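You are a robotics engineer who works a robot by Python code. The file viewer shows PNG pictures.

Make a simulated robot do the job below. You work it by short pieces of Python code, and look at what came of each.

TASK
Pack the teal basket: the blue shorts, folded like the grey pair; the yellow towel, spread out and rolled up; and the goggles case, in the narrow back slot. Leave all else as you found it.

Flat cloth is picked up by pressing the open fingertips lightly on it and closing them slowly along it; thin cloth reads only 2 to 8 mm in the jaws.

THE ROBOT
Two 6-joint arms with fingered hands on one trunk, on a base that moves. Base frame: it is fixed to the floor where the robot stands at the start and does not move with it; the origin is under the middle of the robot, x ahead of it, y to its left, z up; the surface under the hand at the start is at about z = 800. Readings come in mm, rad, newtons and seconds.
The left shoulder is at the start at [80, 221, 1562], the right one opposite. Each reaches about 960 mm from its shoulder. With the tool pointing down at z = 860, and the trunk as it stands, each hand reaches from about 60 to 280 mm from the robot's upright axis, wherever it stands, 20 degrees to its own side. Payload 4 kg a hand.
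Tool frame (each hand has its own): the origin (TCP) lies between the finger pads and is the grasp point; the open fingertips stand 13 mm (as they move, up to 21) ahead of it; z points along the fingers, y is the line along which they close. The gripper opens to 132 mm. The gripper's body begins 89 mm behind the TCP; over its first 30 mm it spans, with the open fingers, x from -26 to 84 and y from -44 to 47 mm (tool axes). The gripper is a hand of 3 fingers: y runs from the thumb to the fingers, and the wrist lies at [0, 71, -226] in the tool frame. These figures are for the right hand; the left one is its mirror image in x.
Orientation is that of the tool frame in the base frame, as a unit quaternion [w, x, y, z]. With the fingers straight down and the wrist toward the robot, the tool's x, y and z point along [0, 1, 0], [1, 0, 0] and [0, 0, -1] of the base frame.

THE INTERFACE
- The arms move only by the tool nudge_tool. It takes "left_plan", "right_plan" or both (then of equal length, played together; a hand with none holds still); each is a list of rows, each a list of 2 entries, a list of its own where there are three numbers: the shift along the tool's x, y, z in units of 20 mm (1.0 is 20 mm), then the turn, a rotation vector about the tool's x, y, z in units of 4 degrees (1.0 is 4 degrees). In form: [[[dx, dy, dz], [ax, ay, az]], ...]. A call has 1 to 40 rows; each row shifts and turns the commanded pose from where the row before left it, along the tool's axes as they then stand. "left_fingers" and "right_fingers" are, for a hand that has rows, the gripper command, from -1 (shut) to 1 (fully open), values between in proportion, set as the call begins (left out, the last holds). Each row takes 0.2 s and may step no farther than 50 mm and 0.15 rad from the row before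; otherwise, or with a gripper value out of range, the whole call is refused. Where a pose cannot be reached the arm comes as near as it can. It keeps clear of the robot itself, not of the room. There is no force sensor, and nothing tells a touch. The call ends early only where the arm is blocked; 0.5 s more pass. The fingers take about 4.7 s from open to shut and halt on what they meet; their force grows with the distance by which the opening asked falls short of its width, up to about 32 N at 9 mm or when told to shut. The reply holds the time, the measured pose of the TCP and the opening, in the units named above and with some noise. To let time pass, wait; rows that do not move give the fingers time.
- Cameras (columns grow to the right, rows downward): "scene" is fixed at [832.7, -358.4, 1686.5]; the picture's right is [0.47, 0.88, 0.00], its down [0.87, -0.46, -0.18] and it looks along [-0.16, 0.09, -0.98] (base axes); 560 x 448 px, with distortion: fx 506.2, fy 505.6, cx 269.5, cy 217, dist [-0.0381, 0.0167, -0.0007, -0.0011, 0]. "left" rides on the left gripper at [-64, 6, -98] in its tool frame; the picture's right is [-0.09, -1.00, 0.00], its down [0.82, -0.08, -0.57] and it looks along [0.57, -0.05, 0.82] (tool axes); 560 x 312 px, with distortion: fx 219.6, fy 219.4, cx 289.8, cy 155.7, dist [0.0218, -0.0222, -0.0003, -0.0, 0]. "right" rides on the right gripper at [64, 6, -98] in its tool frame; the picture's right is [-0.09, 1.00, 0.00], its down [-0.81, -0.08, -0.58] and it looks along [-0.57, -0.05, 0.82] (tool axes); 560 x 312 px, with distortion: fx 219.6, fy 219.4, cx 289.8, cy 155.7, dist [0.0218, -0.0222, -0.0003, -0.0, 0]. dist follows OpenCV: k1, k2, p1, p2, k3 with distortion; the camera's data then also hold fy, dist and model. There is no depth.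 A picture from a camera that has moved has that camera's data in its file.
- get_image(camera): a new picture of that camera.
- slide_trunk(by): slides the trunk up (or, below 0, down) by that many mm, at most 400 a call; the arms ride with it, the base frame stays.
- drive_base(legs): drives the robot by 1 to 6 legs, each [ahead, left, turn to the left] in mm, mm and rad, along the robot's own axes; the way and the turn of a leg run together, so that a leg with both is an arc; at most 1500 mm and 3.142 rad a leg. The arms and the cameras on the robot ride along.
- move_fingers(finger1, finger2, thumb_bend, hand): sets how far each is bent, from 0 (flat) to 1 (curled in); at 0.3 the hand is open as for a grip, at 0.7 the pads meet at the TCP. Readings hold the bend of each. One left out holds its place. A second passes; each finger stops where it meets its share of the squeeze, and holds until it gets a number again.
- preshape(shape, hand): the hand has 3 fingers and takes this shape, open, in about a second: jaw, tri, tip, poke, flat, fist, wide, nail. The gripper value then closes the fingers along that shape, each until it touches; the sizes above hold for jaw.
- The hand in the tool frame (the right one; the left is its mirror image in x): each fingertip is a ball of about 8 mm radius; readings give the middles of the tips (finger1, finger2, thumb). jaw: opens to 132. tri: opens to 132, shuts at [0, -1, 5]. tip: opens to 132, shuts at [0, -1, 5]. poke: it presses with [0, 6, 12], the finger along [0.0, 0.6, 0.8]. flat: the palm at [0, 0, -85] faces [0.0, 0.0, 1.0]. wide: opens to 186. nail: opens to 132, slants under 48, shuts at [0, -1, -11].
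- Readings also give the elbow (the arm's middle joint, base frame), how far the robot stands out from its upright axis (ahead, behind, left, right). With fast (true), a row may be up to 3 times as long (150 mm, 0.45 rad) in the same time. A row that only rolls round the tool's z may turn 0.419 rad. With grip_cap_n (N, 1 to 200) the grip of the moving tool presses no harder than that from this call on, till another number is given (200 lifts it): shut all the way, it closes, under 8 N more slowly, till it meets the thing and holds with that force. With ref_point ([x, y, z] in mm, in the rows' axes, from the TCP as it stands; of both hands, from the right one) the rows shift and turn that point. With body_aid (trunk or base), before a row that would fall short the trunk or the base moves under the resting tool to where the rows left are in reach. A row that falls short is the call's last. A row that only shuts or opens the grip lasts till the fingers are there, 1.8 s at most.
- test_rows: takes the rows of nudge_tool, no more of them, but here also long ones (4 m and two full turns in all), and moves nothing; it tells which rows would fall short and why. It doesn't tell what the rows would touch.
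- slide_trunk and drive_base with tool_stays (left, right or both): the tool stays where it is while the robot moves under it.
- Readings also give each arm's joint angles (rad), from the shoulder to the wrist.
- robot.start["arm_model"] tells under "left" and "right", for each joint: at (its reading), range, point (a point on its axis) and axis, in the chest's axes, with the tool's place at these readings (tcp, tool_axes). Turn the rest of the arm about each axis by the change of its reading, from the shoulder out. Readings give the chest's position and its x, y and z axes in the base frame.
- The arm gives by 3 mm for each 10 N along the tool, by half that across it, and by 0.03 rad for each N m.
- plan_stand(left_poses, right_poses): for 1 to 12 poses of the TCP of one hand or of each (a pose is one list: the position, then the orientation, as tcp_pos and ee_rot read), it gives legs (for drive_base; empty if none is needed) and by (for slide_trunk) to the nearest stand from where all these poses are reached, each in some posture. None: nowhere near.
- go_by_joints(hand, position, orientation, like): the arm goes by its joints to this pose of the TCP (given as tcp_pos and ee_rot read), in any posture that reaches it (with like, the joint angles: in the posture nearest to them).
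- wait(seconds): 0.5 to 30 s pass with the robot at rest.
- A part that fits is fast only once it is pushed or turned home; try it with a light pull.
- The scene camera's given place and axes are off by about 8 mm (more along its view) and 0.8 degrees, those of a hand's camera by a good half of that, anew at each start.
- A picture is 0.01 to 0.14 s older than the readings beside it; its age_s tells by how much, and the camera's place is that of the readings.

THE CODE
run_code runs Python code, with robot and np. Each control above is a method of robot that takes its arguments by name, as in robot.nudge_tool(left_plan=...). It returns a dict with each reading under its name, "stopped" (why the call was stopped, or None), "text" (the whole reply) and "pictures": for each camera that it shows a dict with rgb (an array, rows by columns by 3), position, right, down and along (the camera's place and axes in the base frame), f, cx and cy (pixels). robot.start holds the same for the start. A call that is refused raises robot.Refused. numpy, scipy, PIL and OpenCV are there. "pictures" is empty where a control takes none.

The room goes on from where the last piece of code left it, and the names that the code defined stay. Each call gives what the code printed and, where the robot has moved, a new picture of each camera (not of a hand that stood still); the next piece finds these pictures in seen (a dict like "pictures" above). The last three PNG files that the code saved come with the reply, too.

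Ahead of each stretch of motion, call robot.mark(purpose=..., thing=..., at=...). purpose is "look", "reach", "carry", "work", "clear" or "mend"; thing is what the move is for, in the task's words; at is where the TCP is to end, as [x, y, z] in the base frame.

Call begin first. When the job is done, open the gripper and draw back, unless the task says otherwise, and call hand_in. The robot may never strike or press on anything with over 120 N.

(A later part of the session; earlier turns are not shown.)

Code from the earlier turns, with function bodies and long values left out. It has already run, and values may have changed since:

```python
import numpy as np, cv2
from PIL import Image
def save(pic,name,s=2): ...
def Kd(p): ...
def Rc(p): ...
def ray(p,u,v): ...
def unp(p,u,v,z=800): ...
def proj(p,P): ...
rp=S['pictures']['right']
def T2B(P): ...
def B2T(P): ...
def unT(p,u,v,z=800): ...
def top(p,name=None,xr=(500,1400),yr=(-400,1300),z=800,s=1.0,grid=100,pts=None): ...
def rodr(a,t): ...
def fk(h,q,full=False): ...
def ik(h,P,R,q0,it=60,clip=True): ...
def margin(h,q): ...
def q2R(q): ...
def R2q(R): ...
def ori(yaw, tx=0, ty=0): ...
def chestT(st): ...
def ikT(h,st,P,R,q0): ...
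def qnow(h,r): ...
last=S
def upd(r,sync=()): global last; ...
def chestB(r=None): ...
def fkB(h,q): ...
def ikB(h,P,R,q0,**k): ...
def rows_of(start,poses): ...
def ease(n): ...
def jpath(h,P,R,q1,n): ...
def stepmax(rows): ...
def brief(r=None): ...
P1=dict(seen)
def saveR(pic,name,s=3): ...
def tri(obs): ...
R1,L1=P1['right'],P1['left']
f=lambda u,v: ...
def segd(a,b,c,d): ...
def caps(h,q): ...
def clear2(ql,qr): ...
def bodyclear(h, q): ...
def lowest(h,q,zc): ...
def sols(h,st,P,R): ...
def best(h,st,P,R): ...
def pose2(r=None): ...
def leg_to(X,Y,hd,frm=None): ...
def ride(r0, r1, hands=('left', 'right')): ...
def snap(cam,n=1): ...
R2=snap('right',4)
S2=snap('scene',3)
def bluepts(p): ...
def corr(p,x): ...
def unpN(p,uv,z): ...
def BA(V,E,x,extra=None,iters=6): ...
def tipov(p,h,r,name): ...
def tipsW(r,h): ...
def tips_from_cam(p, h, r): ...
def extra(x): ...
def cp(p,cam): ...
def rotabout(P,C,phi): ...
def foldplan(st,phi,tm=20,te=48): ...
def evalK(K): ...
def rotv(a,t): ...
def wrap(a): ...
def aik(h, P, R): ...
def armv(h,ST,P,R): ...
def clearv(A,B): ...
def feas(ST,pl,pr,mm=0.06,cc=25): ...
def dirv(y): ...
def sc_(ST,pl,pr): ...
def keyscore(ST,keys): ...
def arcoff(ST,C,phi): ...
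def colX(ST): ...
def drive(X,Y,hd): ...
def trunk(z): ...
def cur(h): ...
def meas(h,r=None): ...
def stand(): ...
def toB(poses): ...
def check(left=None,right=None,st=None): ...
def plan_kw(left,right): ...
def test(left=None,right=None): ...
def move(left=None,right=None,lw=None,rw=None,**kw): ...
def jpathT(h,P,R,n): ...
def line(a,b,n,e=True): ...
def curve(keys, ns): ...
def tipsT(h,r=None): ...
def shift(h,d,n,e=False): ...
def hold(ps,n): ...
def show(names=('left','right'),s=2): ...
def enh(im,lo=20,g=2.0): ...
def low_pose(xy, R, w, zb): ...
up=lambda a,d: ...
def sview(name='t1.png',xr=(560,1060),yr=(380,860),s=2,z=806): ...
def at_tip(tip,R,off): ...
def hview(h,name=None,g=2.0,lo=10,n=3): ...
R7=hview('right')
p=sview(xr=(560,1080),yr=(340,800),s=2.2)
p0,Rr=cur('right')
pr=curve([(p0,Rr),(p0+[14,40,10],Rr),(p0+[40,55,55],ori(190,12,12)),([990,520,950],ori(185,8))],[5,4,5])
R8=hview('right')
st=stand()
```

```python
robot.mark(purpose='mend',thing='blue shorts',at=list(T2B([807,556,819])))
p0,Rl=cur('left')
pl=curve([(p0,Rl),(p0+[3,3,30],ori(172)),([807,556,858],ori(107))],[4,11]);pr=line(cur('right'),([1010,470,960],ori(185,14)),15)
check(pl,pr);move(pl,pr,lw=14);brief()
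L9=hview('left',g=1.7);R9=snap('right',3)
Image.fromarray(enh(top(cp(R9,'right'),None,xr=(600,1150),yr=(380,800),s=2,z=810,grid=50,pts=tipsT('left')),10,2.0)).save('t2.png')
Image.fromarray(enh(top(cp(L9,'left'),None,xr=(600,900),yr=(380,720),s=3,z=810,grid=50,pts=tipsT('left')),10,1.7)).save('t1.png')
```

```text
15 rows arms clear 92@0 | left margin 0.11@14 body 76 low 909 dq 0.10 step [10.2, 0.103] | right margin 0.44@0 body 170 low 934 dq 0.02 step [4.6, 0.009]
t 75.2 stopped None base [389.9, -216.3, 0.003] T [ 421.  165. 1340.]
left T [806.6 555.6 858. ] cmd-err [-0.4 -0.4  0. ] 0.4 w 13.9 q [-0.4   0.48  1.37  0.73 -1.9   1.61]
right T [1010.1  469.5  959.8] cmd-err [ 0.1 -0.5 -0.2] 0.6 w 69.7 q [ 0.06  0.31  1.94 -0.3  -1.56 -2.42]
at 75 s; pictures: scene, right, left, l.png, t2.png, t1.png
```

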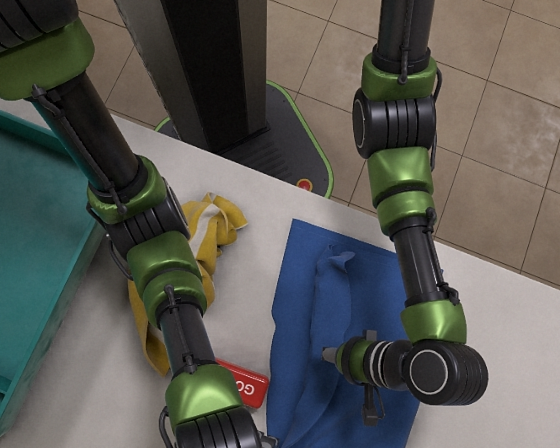

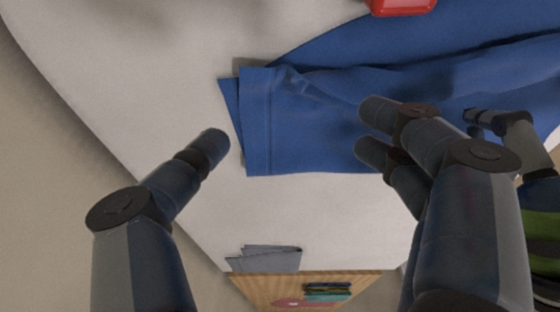

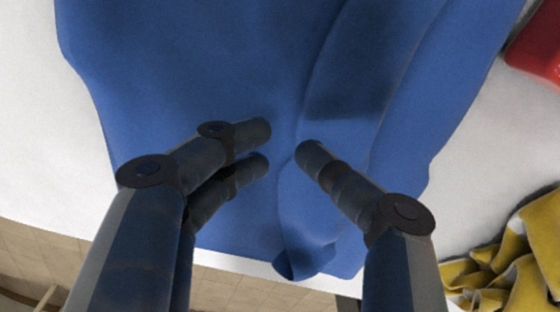

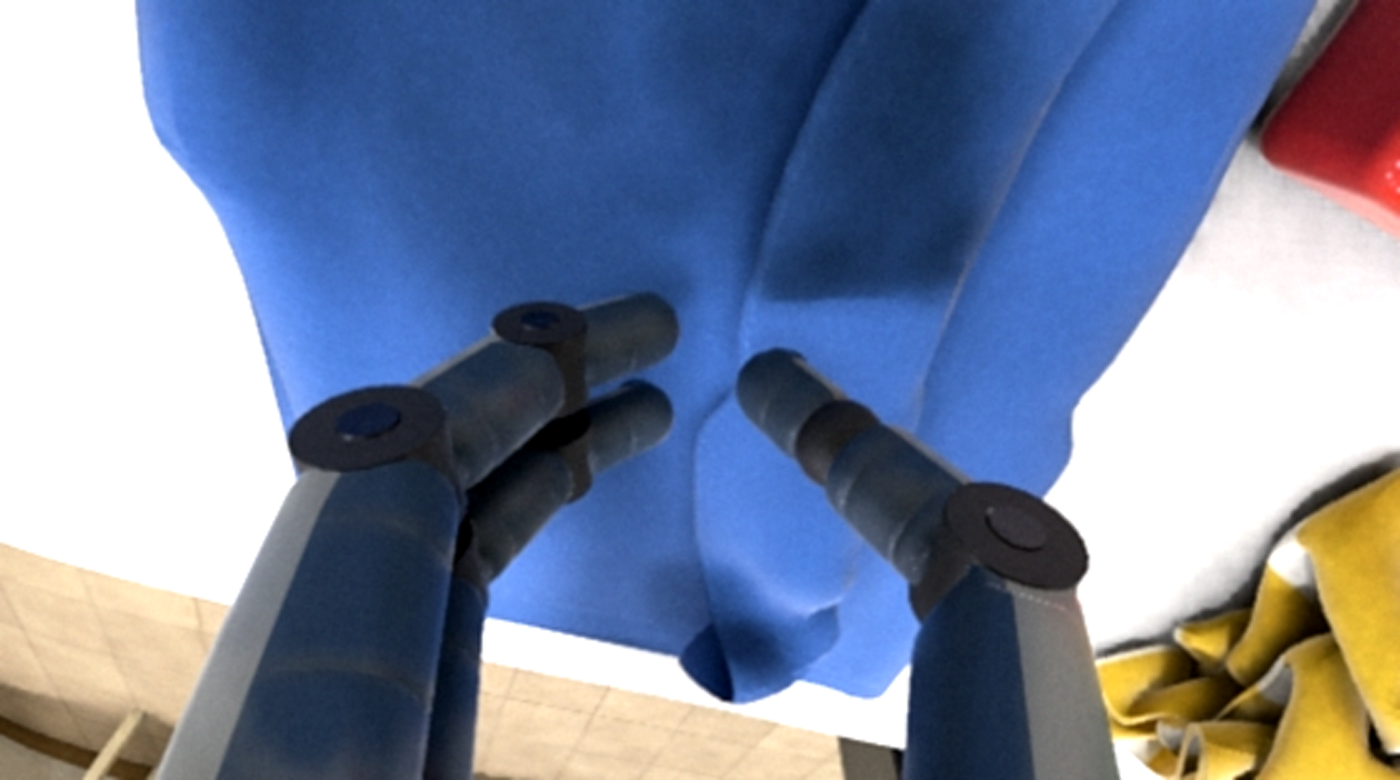

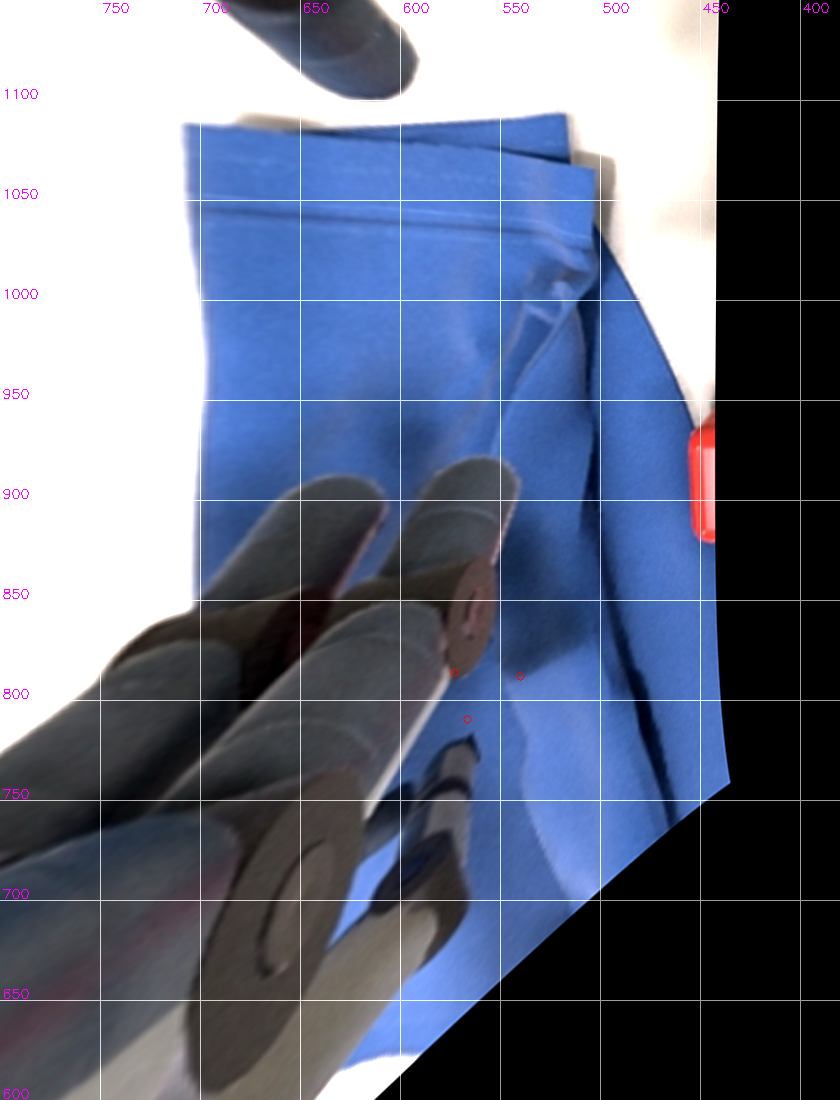

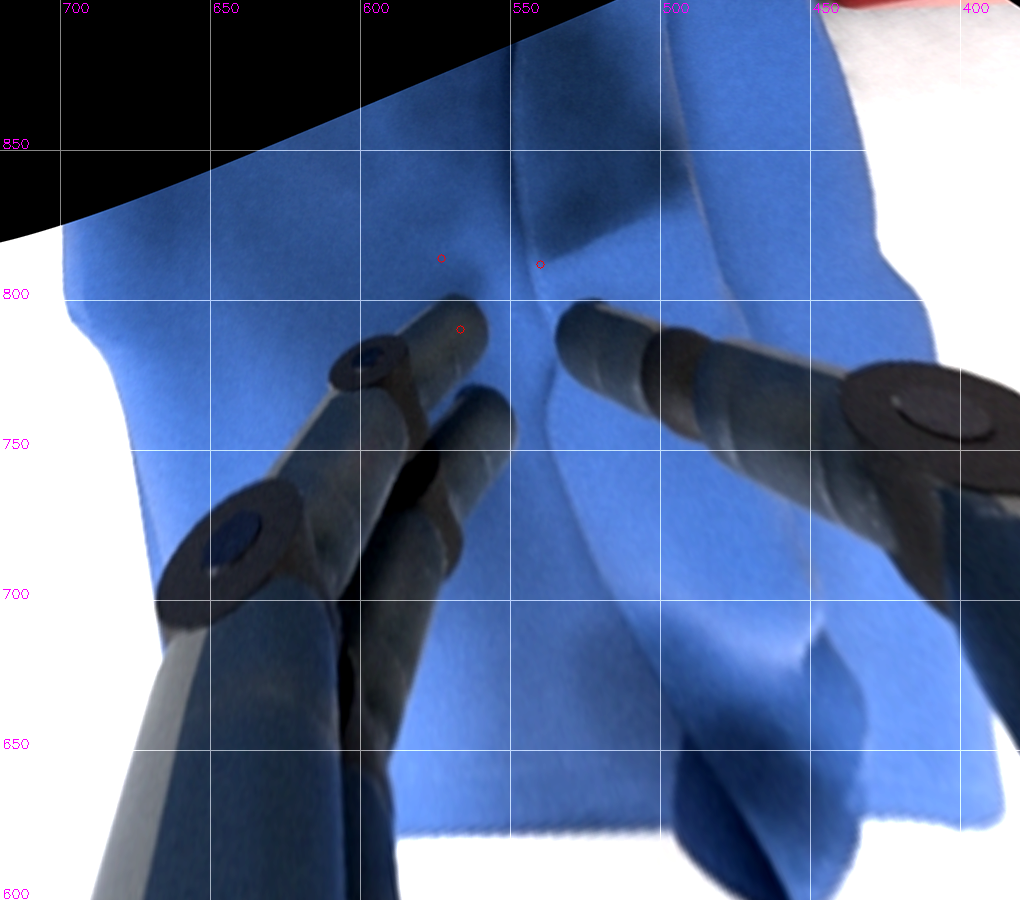

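```python
def spread_pose(pin,yaw,w,zf,zt):
    # pin: xy of the middle of the two fingertips; zf, zt: heights of finger and thumb tip centres
    R=ori(yaw); a=np.arcsin((zf-zt+0.8)/(17+w)); R=R@rodr([1,0,0],-a)
    f=np.array([0,8+w/2,4.6]); t=np.array([0,-9-w/2,3.8])
    assert abs((R@(f-t))[2]-(zf-zt))<0.2,(R@(f-t))
    return (np.array([pin[0],pin[1],zf])-R@f,R)
pin=(803,565)
a0=spread_pose(pin,107,14,813,815.3)
pl=line(cur('left'),a0,5);check(pl);move(pl);brief();print(tipsT('left').round(1))
pl=[spread_pose(pin,107,14+118*min(i/21,1),813,815.3) for i in range(1,23)]
check(pl);move(pl,lw=132);brief();print(tipsT('left').round(1))
L10=hview('left',g=1.7);sview(xr=(560,1080),yr=(340,800),s=2);
```

```text
5 rows arms clear 110@0 | left margin 0.12@0 body 187 low 965 dq 0.05 step [9.9, 0.012]
t 76.7 stopped None base [389.9, -216.3, 0.003] T [ 420.  165. 1340.]
left T [807.3 550.8 819.5] cmd-err [-0.  -0.1  1.2] 0.2 w 13.9 q [-0.38  0.48  1.26  0.75 -1.82  1.54]
right T [1009.5  469.5  960. ] cmd-err [-0.5 -0.5  0. ] 0.5 w 69.7 q [ 0.06  0.31  1.94 -0.3  -1.56 -2.42]
[[814.6 567.9 814. ]
 [790.9 561.5 813.4]
 [811.6 536.  815.8]]
22 rows arms clear 74@20 | left margin 0.20@0 body 166 low 959 dq 0.03 step [2.8, 0.007]
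t 81.5 stopped None base [389.9, -216.3, 0.003] T [ 421.  165. 1340.]
left T [824.3 494.2 818.4] cmd-err [-0.3 -0.1  0.1] 0.3 w 130.9 q [-0.51  0.45  1.31  0.72 -1.76  1.63]
right T [1010.1  469.1  960. ] cmd-err [ 0.1 -0.9  0. ] 0.5 w 69.7 q [ 0.06  0.31  1.94 -0.3  -1.56 -2.42]
[[814.5 568.  811.9]
 [790.8 561.3 813.3]
 [846.1 422.6 814.4]]
at 82 s; pictures: scene, left, l.png, t1.png
```

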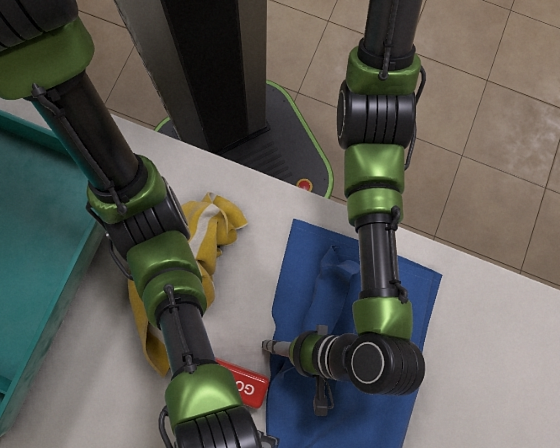

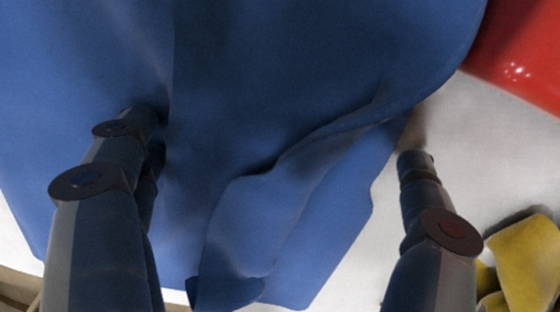

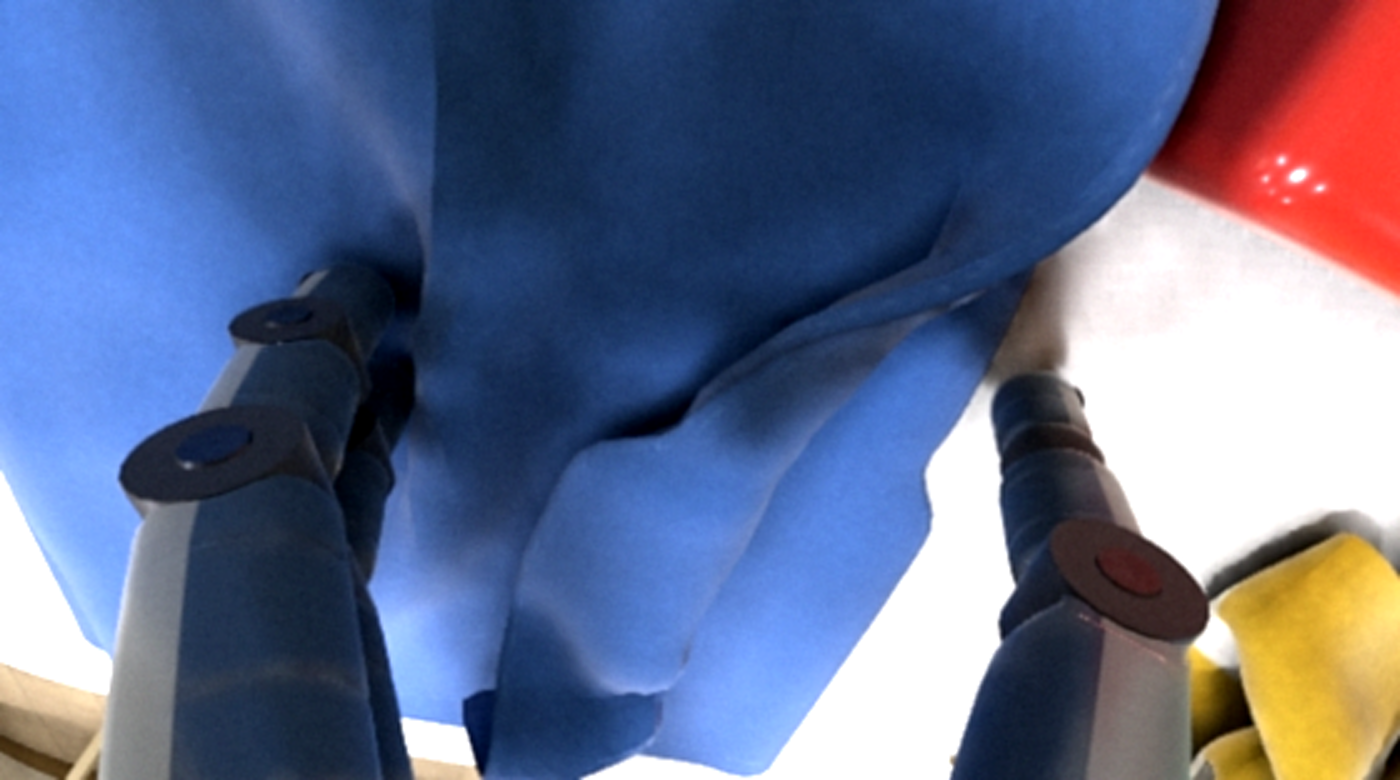

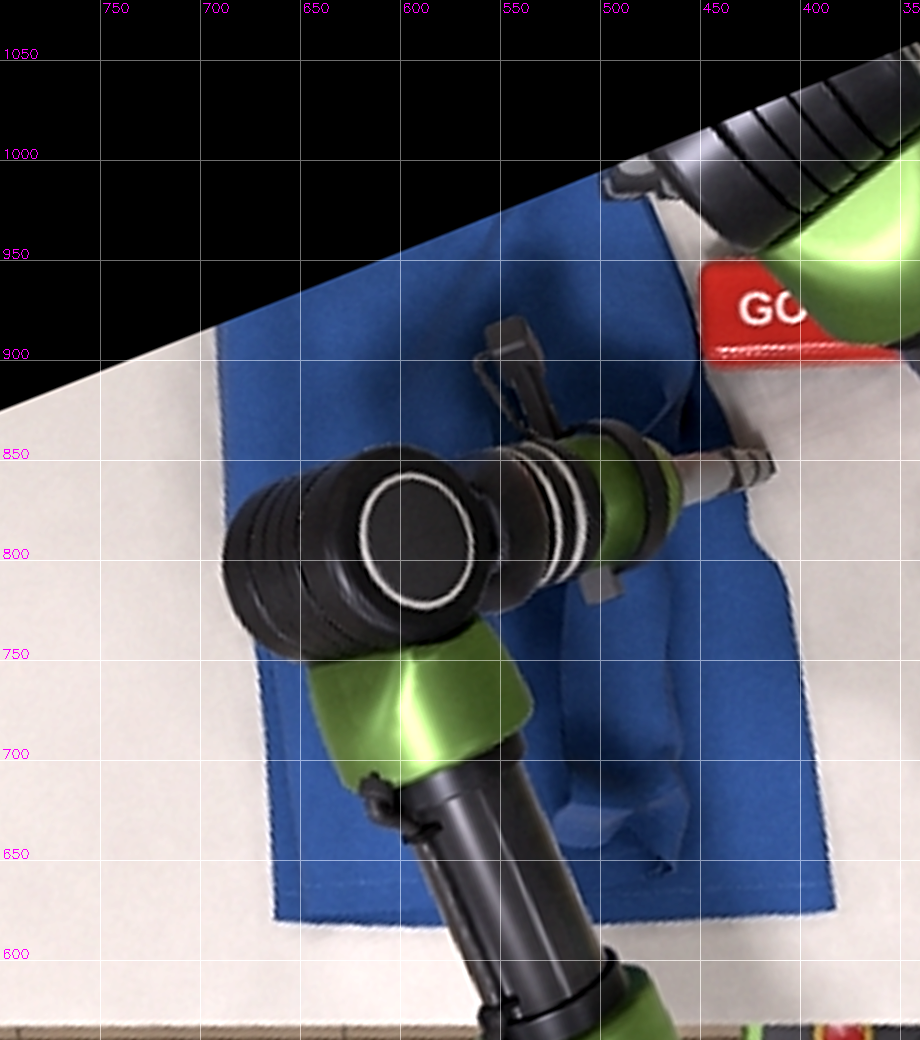

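```python
robot.mark(purpose='mend',thing='blue shorts',at=list(T2B([722,524,819])))
p0,Rl=cur('left')
pl=curve([(p0,Rl),(p0+[-3,-2,55],ori(110)),([722,526,862],ori(110))],[5,15])
check(pl);test(pl)
move(pl,lw=14);brief()
L11=snap('left',3);sview(xr=(560,1080),yr=(340,800),s=2);
Image.fromarray(enh(top(cp(L11,'left'),None,xr=(580,860),yr=(360,700),s=3,z=811,grid=50,pts=tipsT('left')),10,1.7)).save('t2.png')
```

```text
20 rows arms clear 52@4 | left margin 0.02@19 body 123 low 925 dq 0.04 step [14.8, 0.011]
every row is in reach
t 86.1 stopped None base [389.9, -216.3, 0.003] T [ 420.  165. 1340.]
left T [721.4 525.1 862.2] cmd-err [-0.6 -0.9  0.2] 0.3 w 12.7 q [-0.37  0.24  1.74  0.76 -1.99  1.73]
right T [1009.8  469.4  960. ] cmd-err [-0.2 -0.6  0. ] 0.5 w 69.7 q [ 0.06  0.31  1.94 -0.3  -1.56 -2.42]
at 86 s; pictures: scene, left, t1.png, t2.png
```

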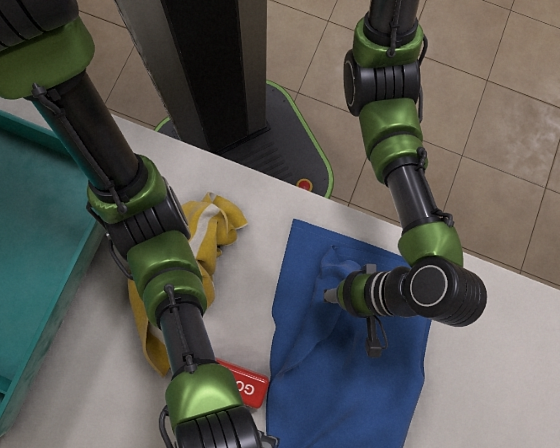

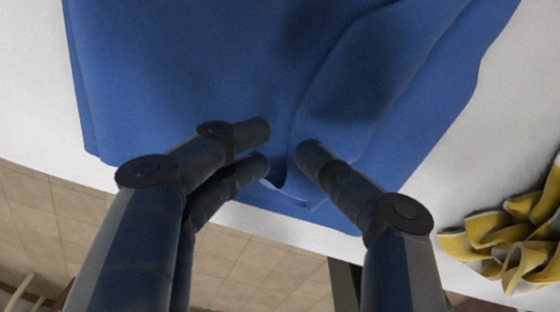

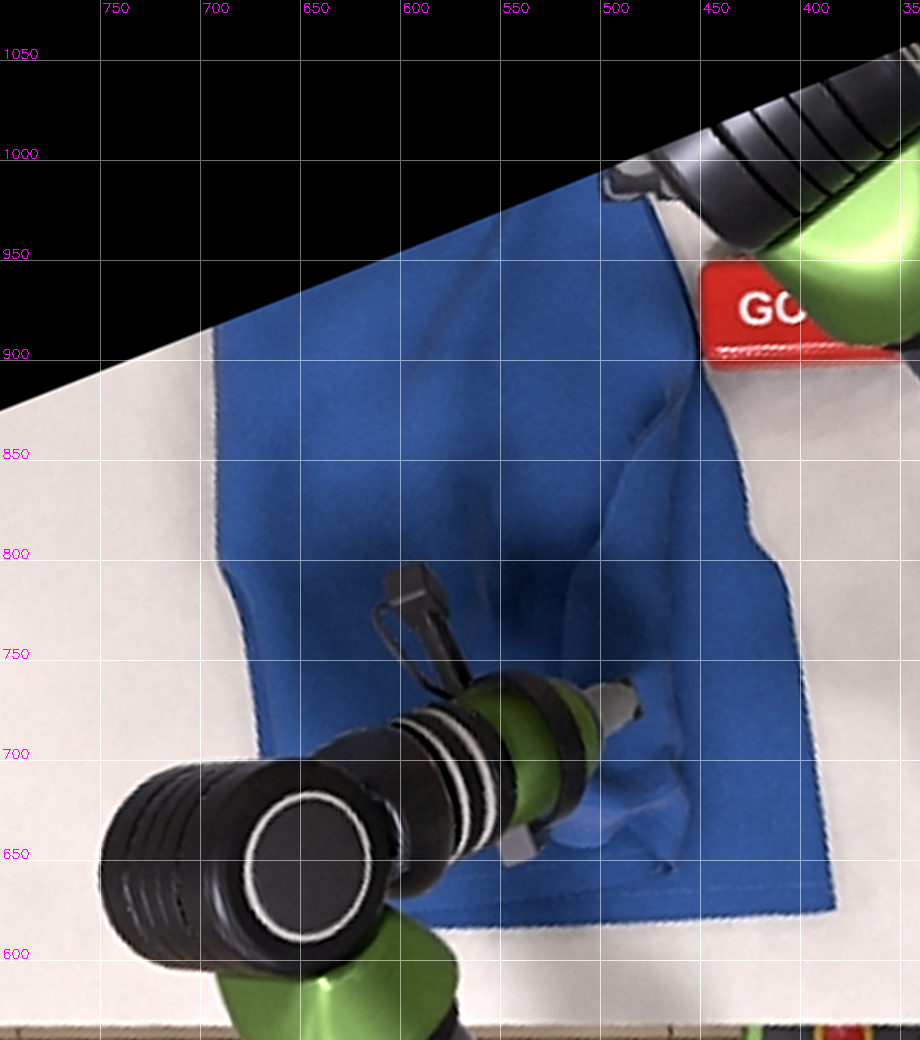

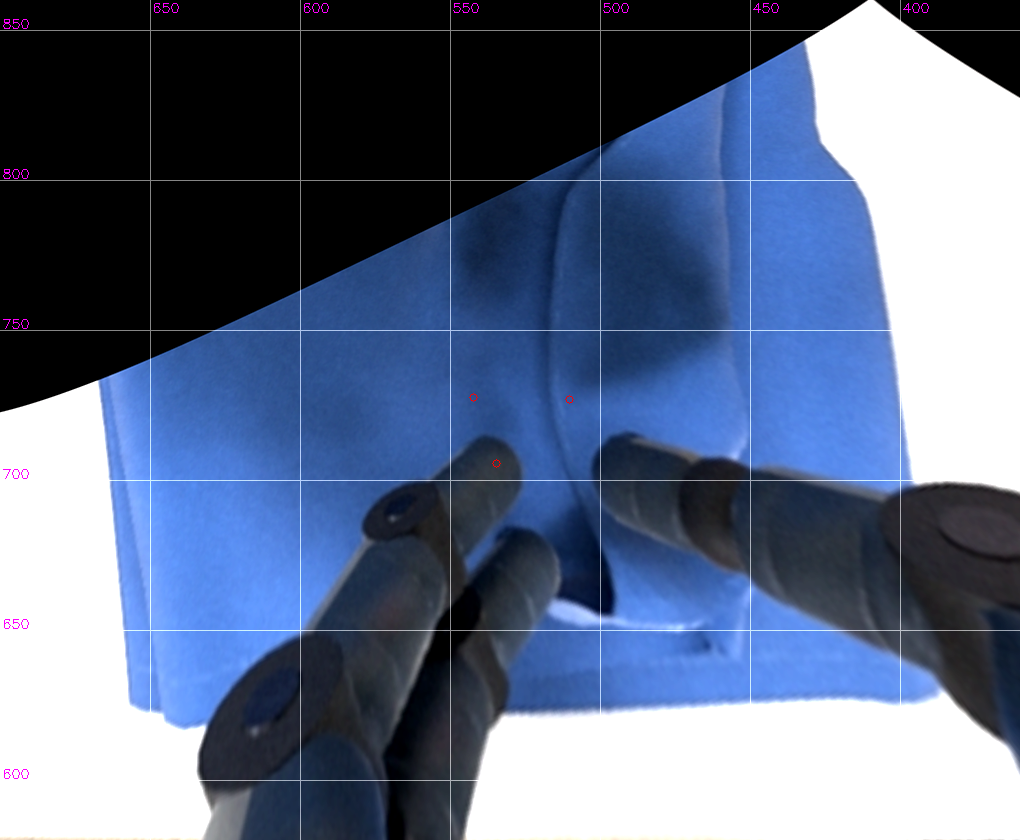

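```python
def spread_pose2(pin,R,w,zf,zt):
    for _ in range(5):
        f=min([np.array([s,8+w/2,4.6]) for s in(12,-12)],key=lambda v:(R@v)[2]); t=np.array([0,-9-w/2,3.8])
        R=R@rodr([1,0,0],((R@(f-t))[2]-(zf-zt))/(17+w))
    P=np.array([pin[0],pin[1],0.])-R@np.array([0,8+w/2,4.6]); P[2]=zf-(R@f)[2]
    return (P,R)
pin=(716,535);Rs=ori(93,0,-12)
a0=spread_pose2(pin,Rs,13,812.7,815.3)
pl1=line(cur('left'),a0,6);pl2=[spread_pose2(pin,Rs,13+119*min(i/21,1),812.7,815.3-1.0*min(i/21,1)) for i in range(1,23)]
o=check(pl1+pl2);print(o['left']['m'].round(2))
if o['left']['m'].min()>0.01:
    move(pl1);print(tipsT('left').round(1));move(pl2,lw=132);brief();print(tipsT('left').round(1))
    L10=hview('left',g=1.7);sview(xr=(560,1080),yr=(340,800),s=2);
```

```text
28 rows arms clear 148@26 | left margin 0.03@0 body 74 low 907 dq 0.09 step [8.8, 0.073]
[0.03 0.03 0.04 0.05 0.05 0.06 0.06 0.06 0.06 0.07 0.07 0.07 0.08 0.08
 0.08 0.09 0.09 0.09 0.1  0.1  0.1  0.11 0.11 0.12 0.12 0.12 0.13 0.13]
[[727.  535.2 818.9]
 [704.1 534.3 814.1]
 [717.2 505.5 816.1]]
t 92.6 stopped None base [389.9, -216.3, 0.003] T [ 420.  165. 1340.]
left T [718.6 461.9 818.4] cmd-err [-0.6  0.9 -0.5] 0.4 w 130.9 q [-0.47  0.07  1.82  0.74 -1.88  1.38]
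right T [1009.9  469.4  960. ] cmd-err [-0.1 -0.6  0. ] 0.5 w 69.7 q [ 0.06  0.31  1.94 -0.3  -1.56 -2.42]
[[727.8 536.3 816.9]
 [703.7 535.2 812.3]
 [723.8 387.5 813.3]]
at 93 s; pictures: scene, left, l.png, t1.png
```

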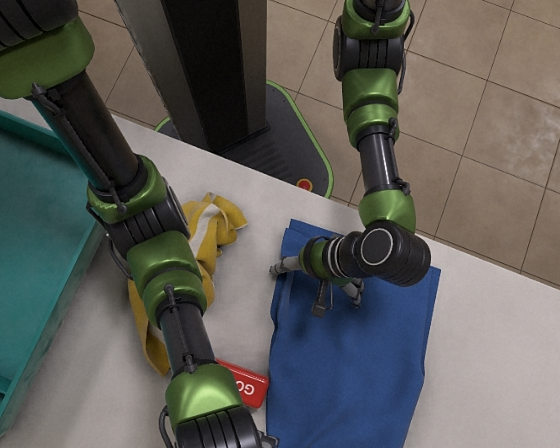

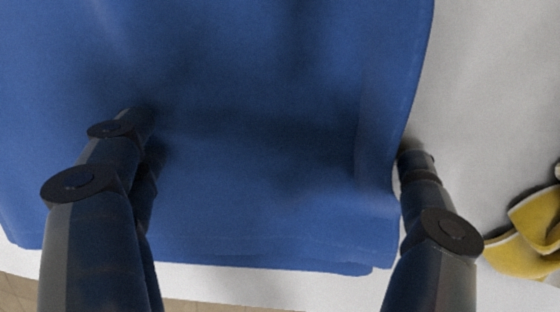

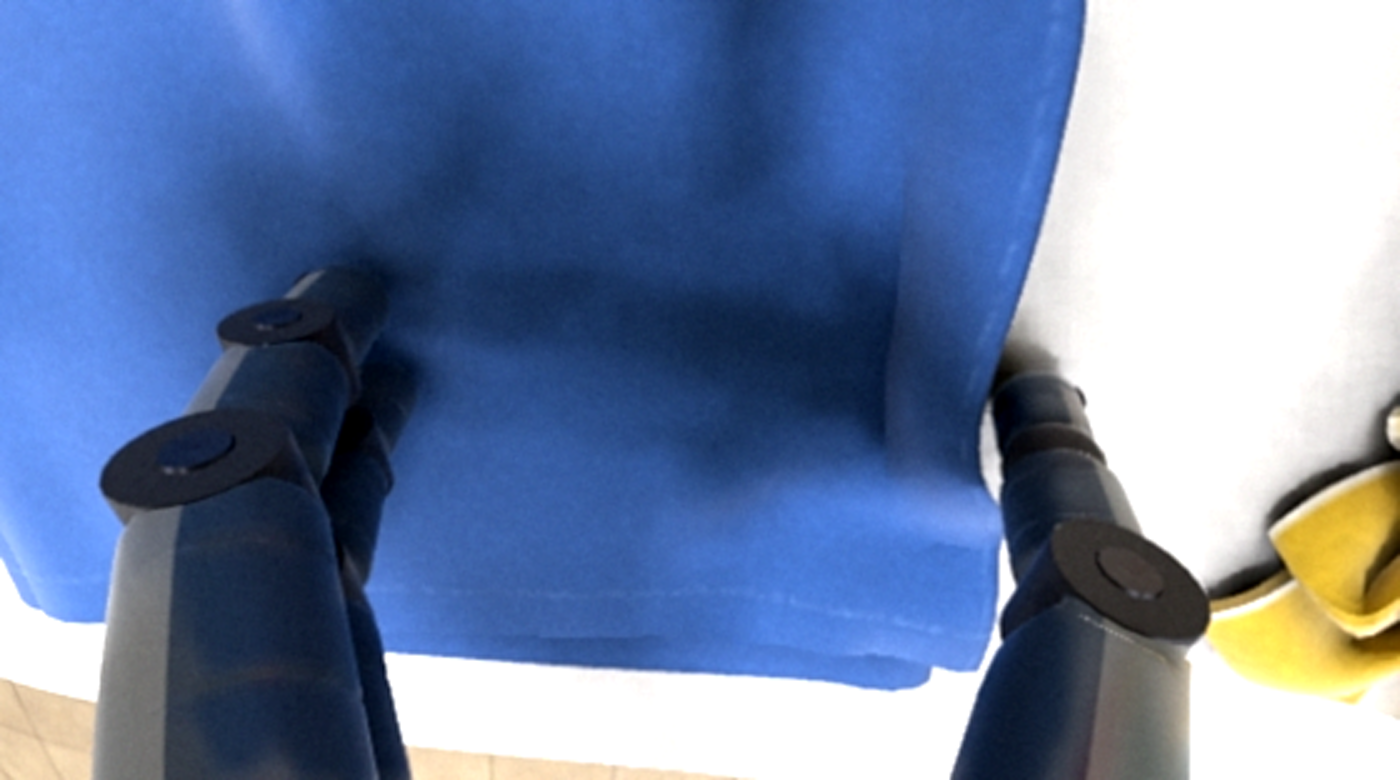

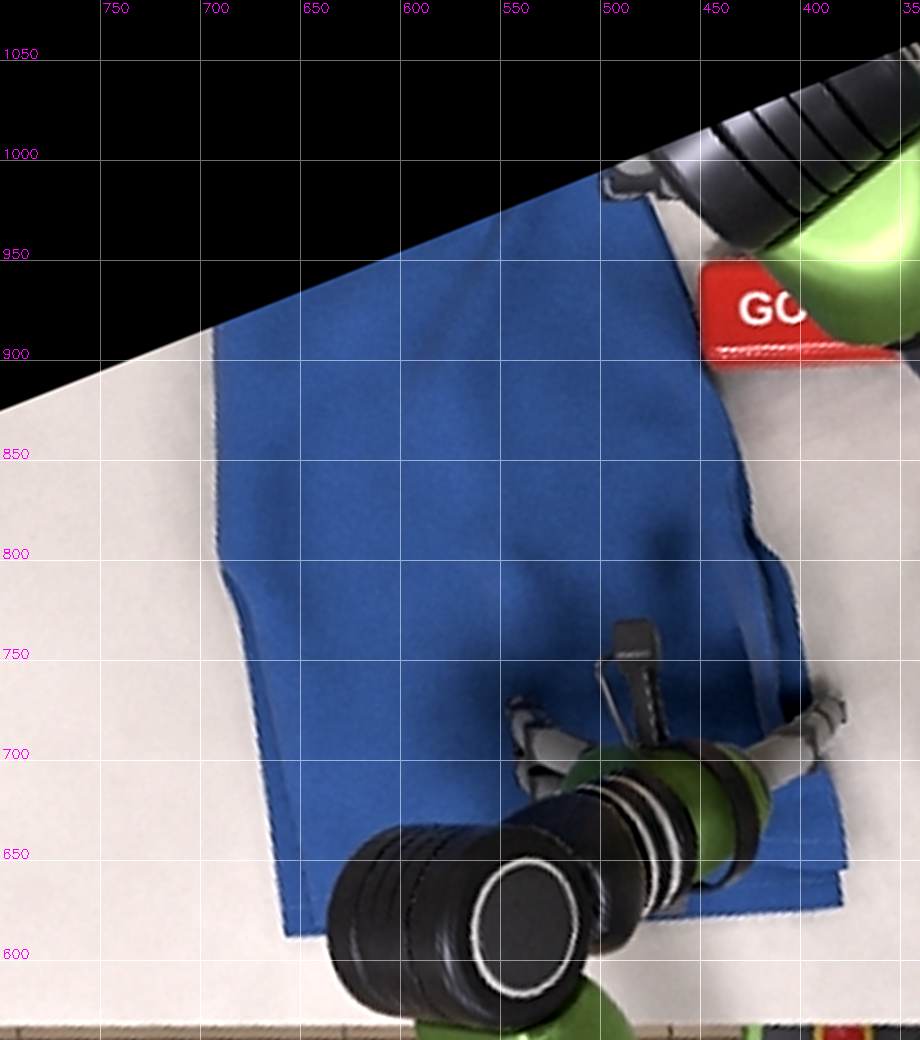

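```python
S1=P1['scene']
for z,n in((890,'t1.png'),(803,'t2.png')):
    ims=[enh(top(cp(p,c),None,xr=(620,1250),yr=(-330,130),s=1.1,z=z,grid=50),10,1.5) for p,c in((S2,'scene'),(R1,'right'),(rp,'right'))]
    Image.fromarray(np.hstack(ims)).save(n)
Image.fromarray(enh(top(cp(R2,'right'),None,xr=(620,1250),yr=(-330,130),s=1.5,z=890,grid=50),10,1.5)).save('t3.png')
```

```text
at 93 s; pictures: t1.png, t2.png, t3.png
```

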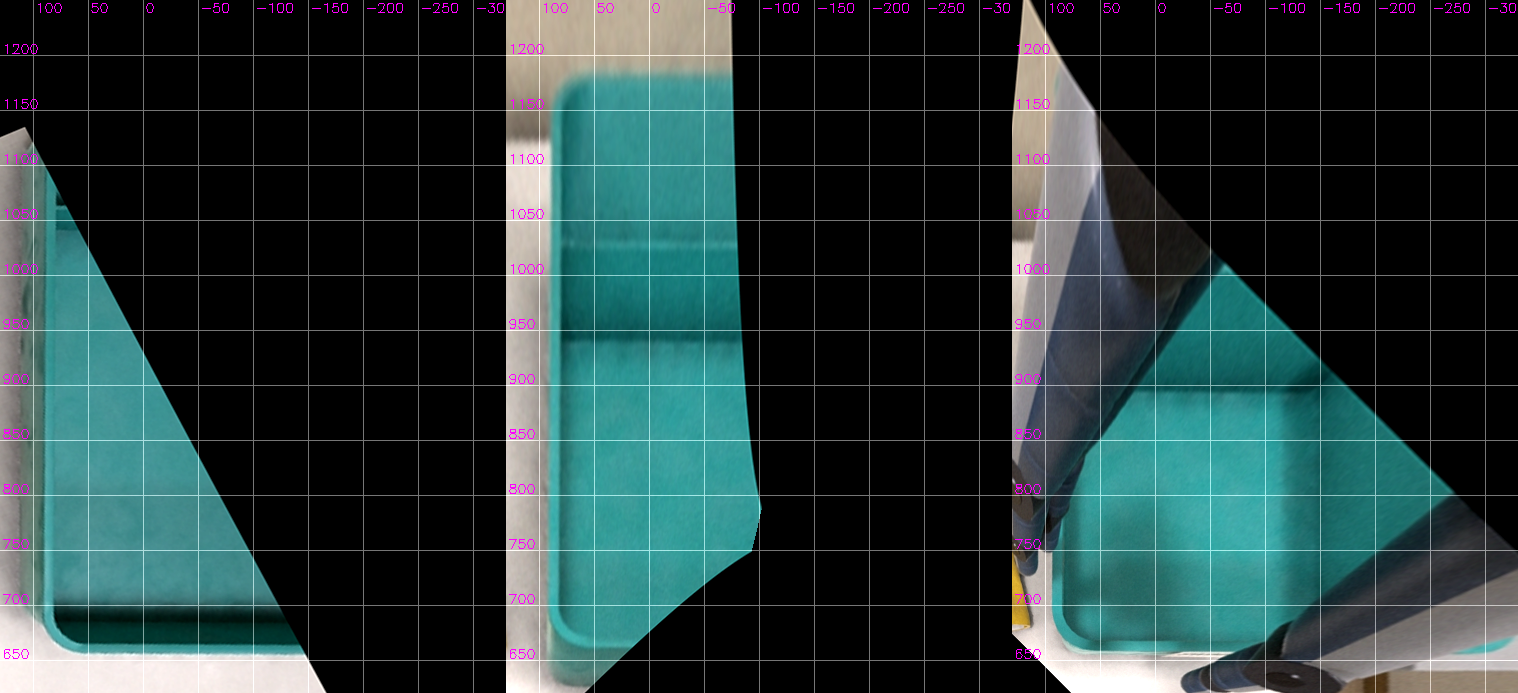

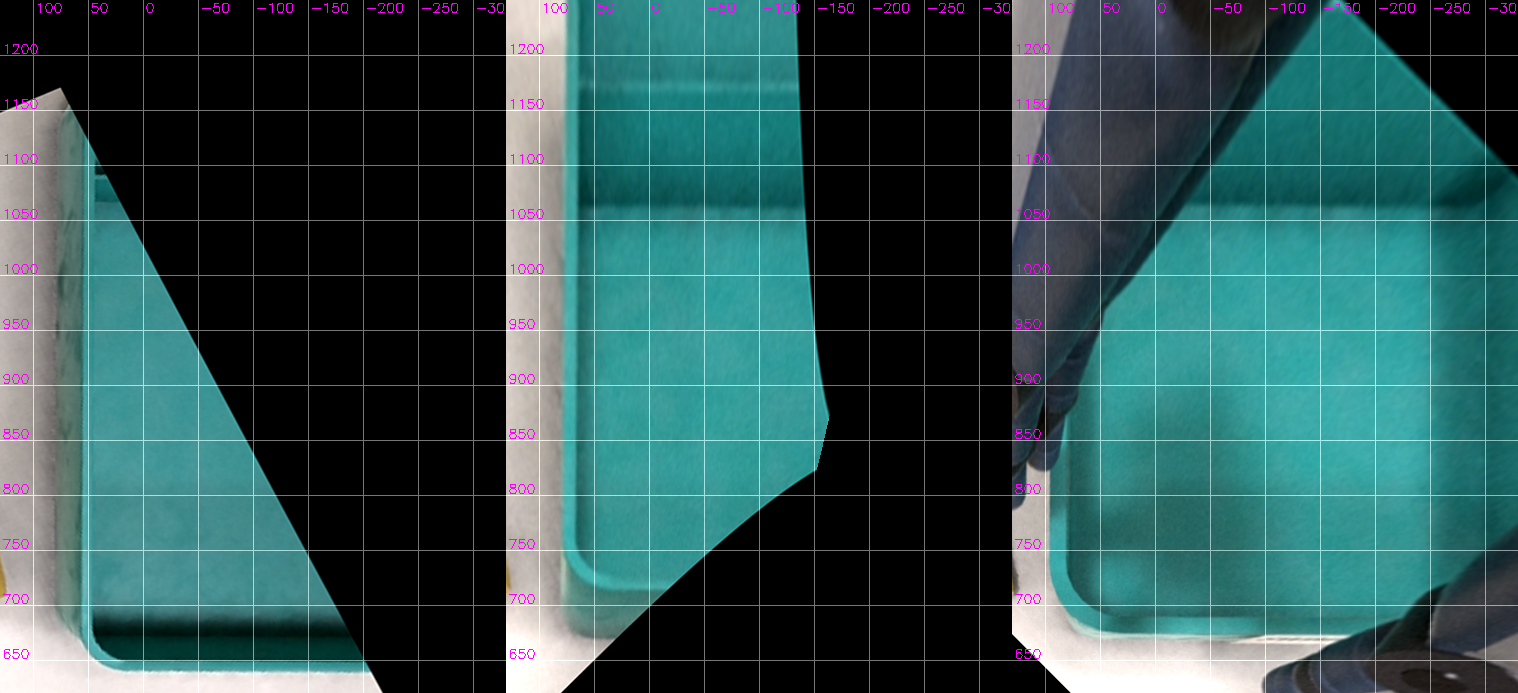

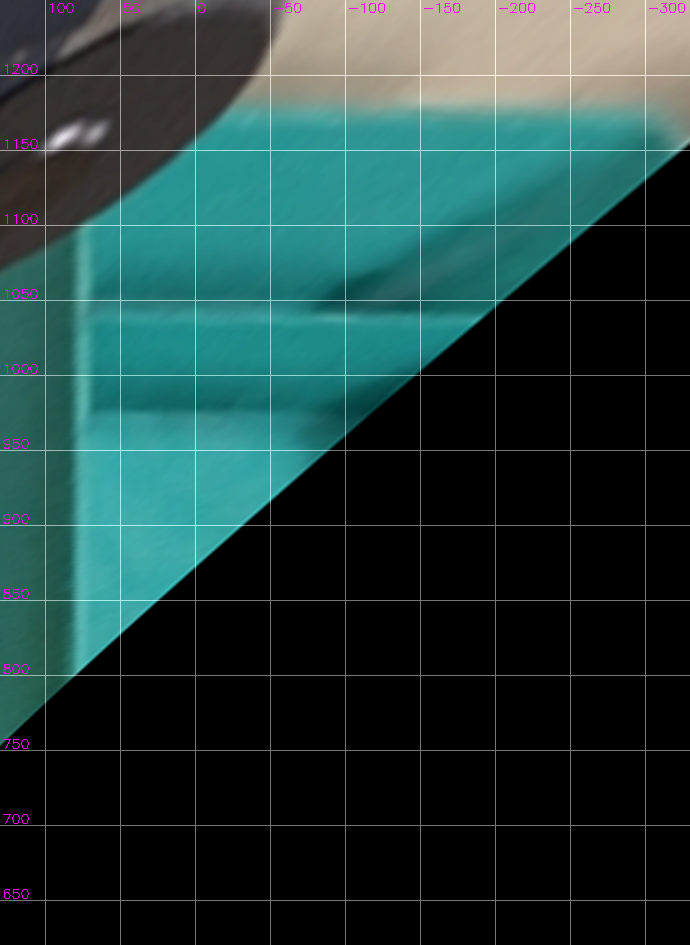

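```python
for X in(230,260):
 for zc in(1340,1420,1500):
  print(X,zc)
  for nm,Yr,keys in(('grasp',557,[(815,819,0),(815,900,0),(815,1000,0),(815,1110,0)]),('lay',-89,[(815,1190,0),(1030,1190,0),(1030,1085,0),(900,950,-10),(760,830,-20)])):
    st=np.tile([X,Yr,0,zc],(len(keys),1)).astype(float)
    A=armv('left',st,np.array([[x,Yr+102,z] for x,z,t in keys]),np.array([ori(184,0,t) for x,z,t in keys]));B=armv('right',st,np.array([[x,Yr-102,z] for x,z,t in keys]),np.array([ori(176,0,t) for x,z,t in keys]))
    print('  ',nm,A['m'].round(2),A['q'][:,5].round(2),B['q'][:,5].round(2),clearv(A,B).round(),A['low'].round())
```

```text
230 1340
   grasp [0.22 0.17 0.11 0.04] [-2.78 -2.84 -2.9  -2.96] [-2.79 -2.84 -2.9  -2.96] [21. 20. 19. 19.] [919. 927. 949. 995.]
   lay [-0.1   0.07  0.09  0.15  0.44] [-3.   -2.93 -2.91 -2.85 -2.56] [-3.   -2.94 -2.91 -2.85 -2.57] [18. 19. 19. 20. 26.] [1046. 1180. 1120.  950.  901.]
230 1420
   grasp [0.28 0.22 0.15 0.09] [-2.72 -2.78 -2.85 -2.91] [-2.73 -2.79 -2.85 -2.92] [22. 21. 20. 19.] [ 983.  999. 1010. 1039.]
   lay [0.04 0.09 0.12 0.21 0.61] [-2.96 -2.92 -2.88 -2.79 -2.39] [-2.96 -2.92 -2.89 -2.8  -2.4 ] [19. 19. 19. 21. 32.] [1075. 1212. 1169. 1018.  956.]
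230 1500
   grasp [0.38 0.28 0.2  0.14] [-2.62 -2.72 -2.8  -2.87] [-2.63 -2.73 -2.8  -2.87] [24. 22. 21. 20.] [ 983. 1064. 1080. 1096.]
   lay [0.09 0.11 0.16 0.29 0.88] [-2.91 -2.89 -2.84 -2.72 -2.12] [-2.92 -2.9  -2.85 -2.72 -2.13] [19. 19. 20. 22. 44.] [1119. 1257. 1235. 1094.  956.]
260 1340
   grasp [0.23 0.18 0.11 0.01] [-2.77 -2.83 -2.89 -2.96] [-2.78 -2.83 -2.89 -2.97] [21. 20. 19. 19.] [911. 918. 938. 985.]
   lay [-0.16  0.06  0.08  0.16  0.48] [-3.02 -2.94 -2.92 -2.85 -2.52] [-3.02 -2.95 -2.92 -2.85 -2.53] [18. 19. 19. 20. 28.] [1037. 1150. 1090.  938.  903.]
260 1420
   grasp [0.3  0.23 0.16 0.09] [-2.7  -2.77 -2.84 -2.91] [-2.71 -2.78 -2.84 -2.91] [23. 21. 20. 19.] [ 983.  991. 1001. 1028.]
   lay [0.01 0.08 0.11 0.22 0.66] [-2.96 -2.93 -2.89 -2.79 -2.34] [-2.97 -2.93 -2.89 -2.79 -2.35] [19. 19. 19. 21. 34.] [1065. 1182. 1138. 1007.  956.]
260 1500
   grasp [0.39 0.3  0.22 0.14] [-2.61 -2.71 -2.79 -2.86] [-2.62 -2.71 -2.79 -2.86] [25. 22. 21. 20.] [ 983. 1064. 1072. 1086.]
   lay [0.09 0.1  0.15 0.29 0.93] [-2.91 -2.9  -2.86 -2.71 -2.07] [-2.91 -2.9  -2.86 -2.71 -2.08] [19. 19. 20. 22. 47.] [1108. 1226. 1199. 1082.  956.]
at 93 s; pictures: none, as the robot has not moved
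```

```python
robot.mark(purpose='reach',thing='blue shorts',at=list(T2B([815,660,819])))
trunk(1500);drive(255,557,0);upd(last,['left','right']);brief();print(pose2())
p=sview(xr=(560,1080),yr=(340,800),s=2)
R12=snap('right',3)
Image.fromarray(enh(top(cp(R12,'right'),None,xr=(560,1150),yr=(340,800),s=1.8,z=806,grid=50),10,1.6)).save('t2.png')
```

```text
t 98.1 stopped None base [592.6, 165.9, -0.863] T [ 256.  559. 1500.]
left T [675.4 521.2 978. ] cmd-err [0. 0. 0.] 0.0 w 131.3 q [-0.47  0.07  1.82  0.75 -1.88  1.38]
right T [ 868.7  302.9 1119.3] cmd-err [0. 0. 0.] 0.0 w 69.7 q [ 0.06  0.31  1.94 -0.3  -1.56 -2.42]
(np.float64(252.8503529817247), np.float64(561.0385628430698), np.float64(0.6537422802099566))
at 98 s; pictures: scene, right, left, t1.png, t2.png
```

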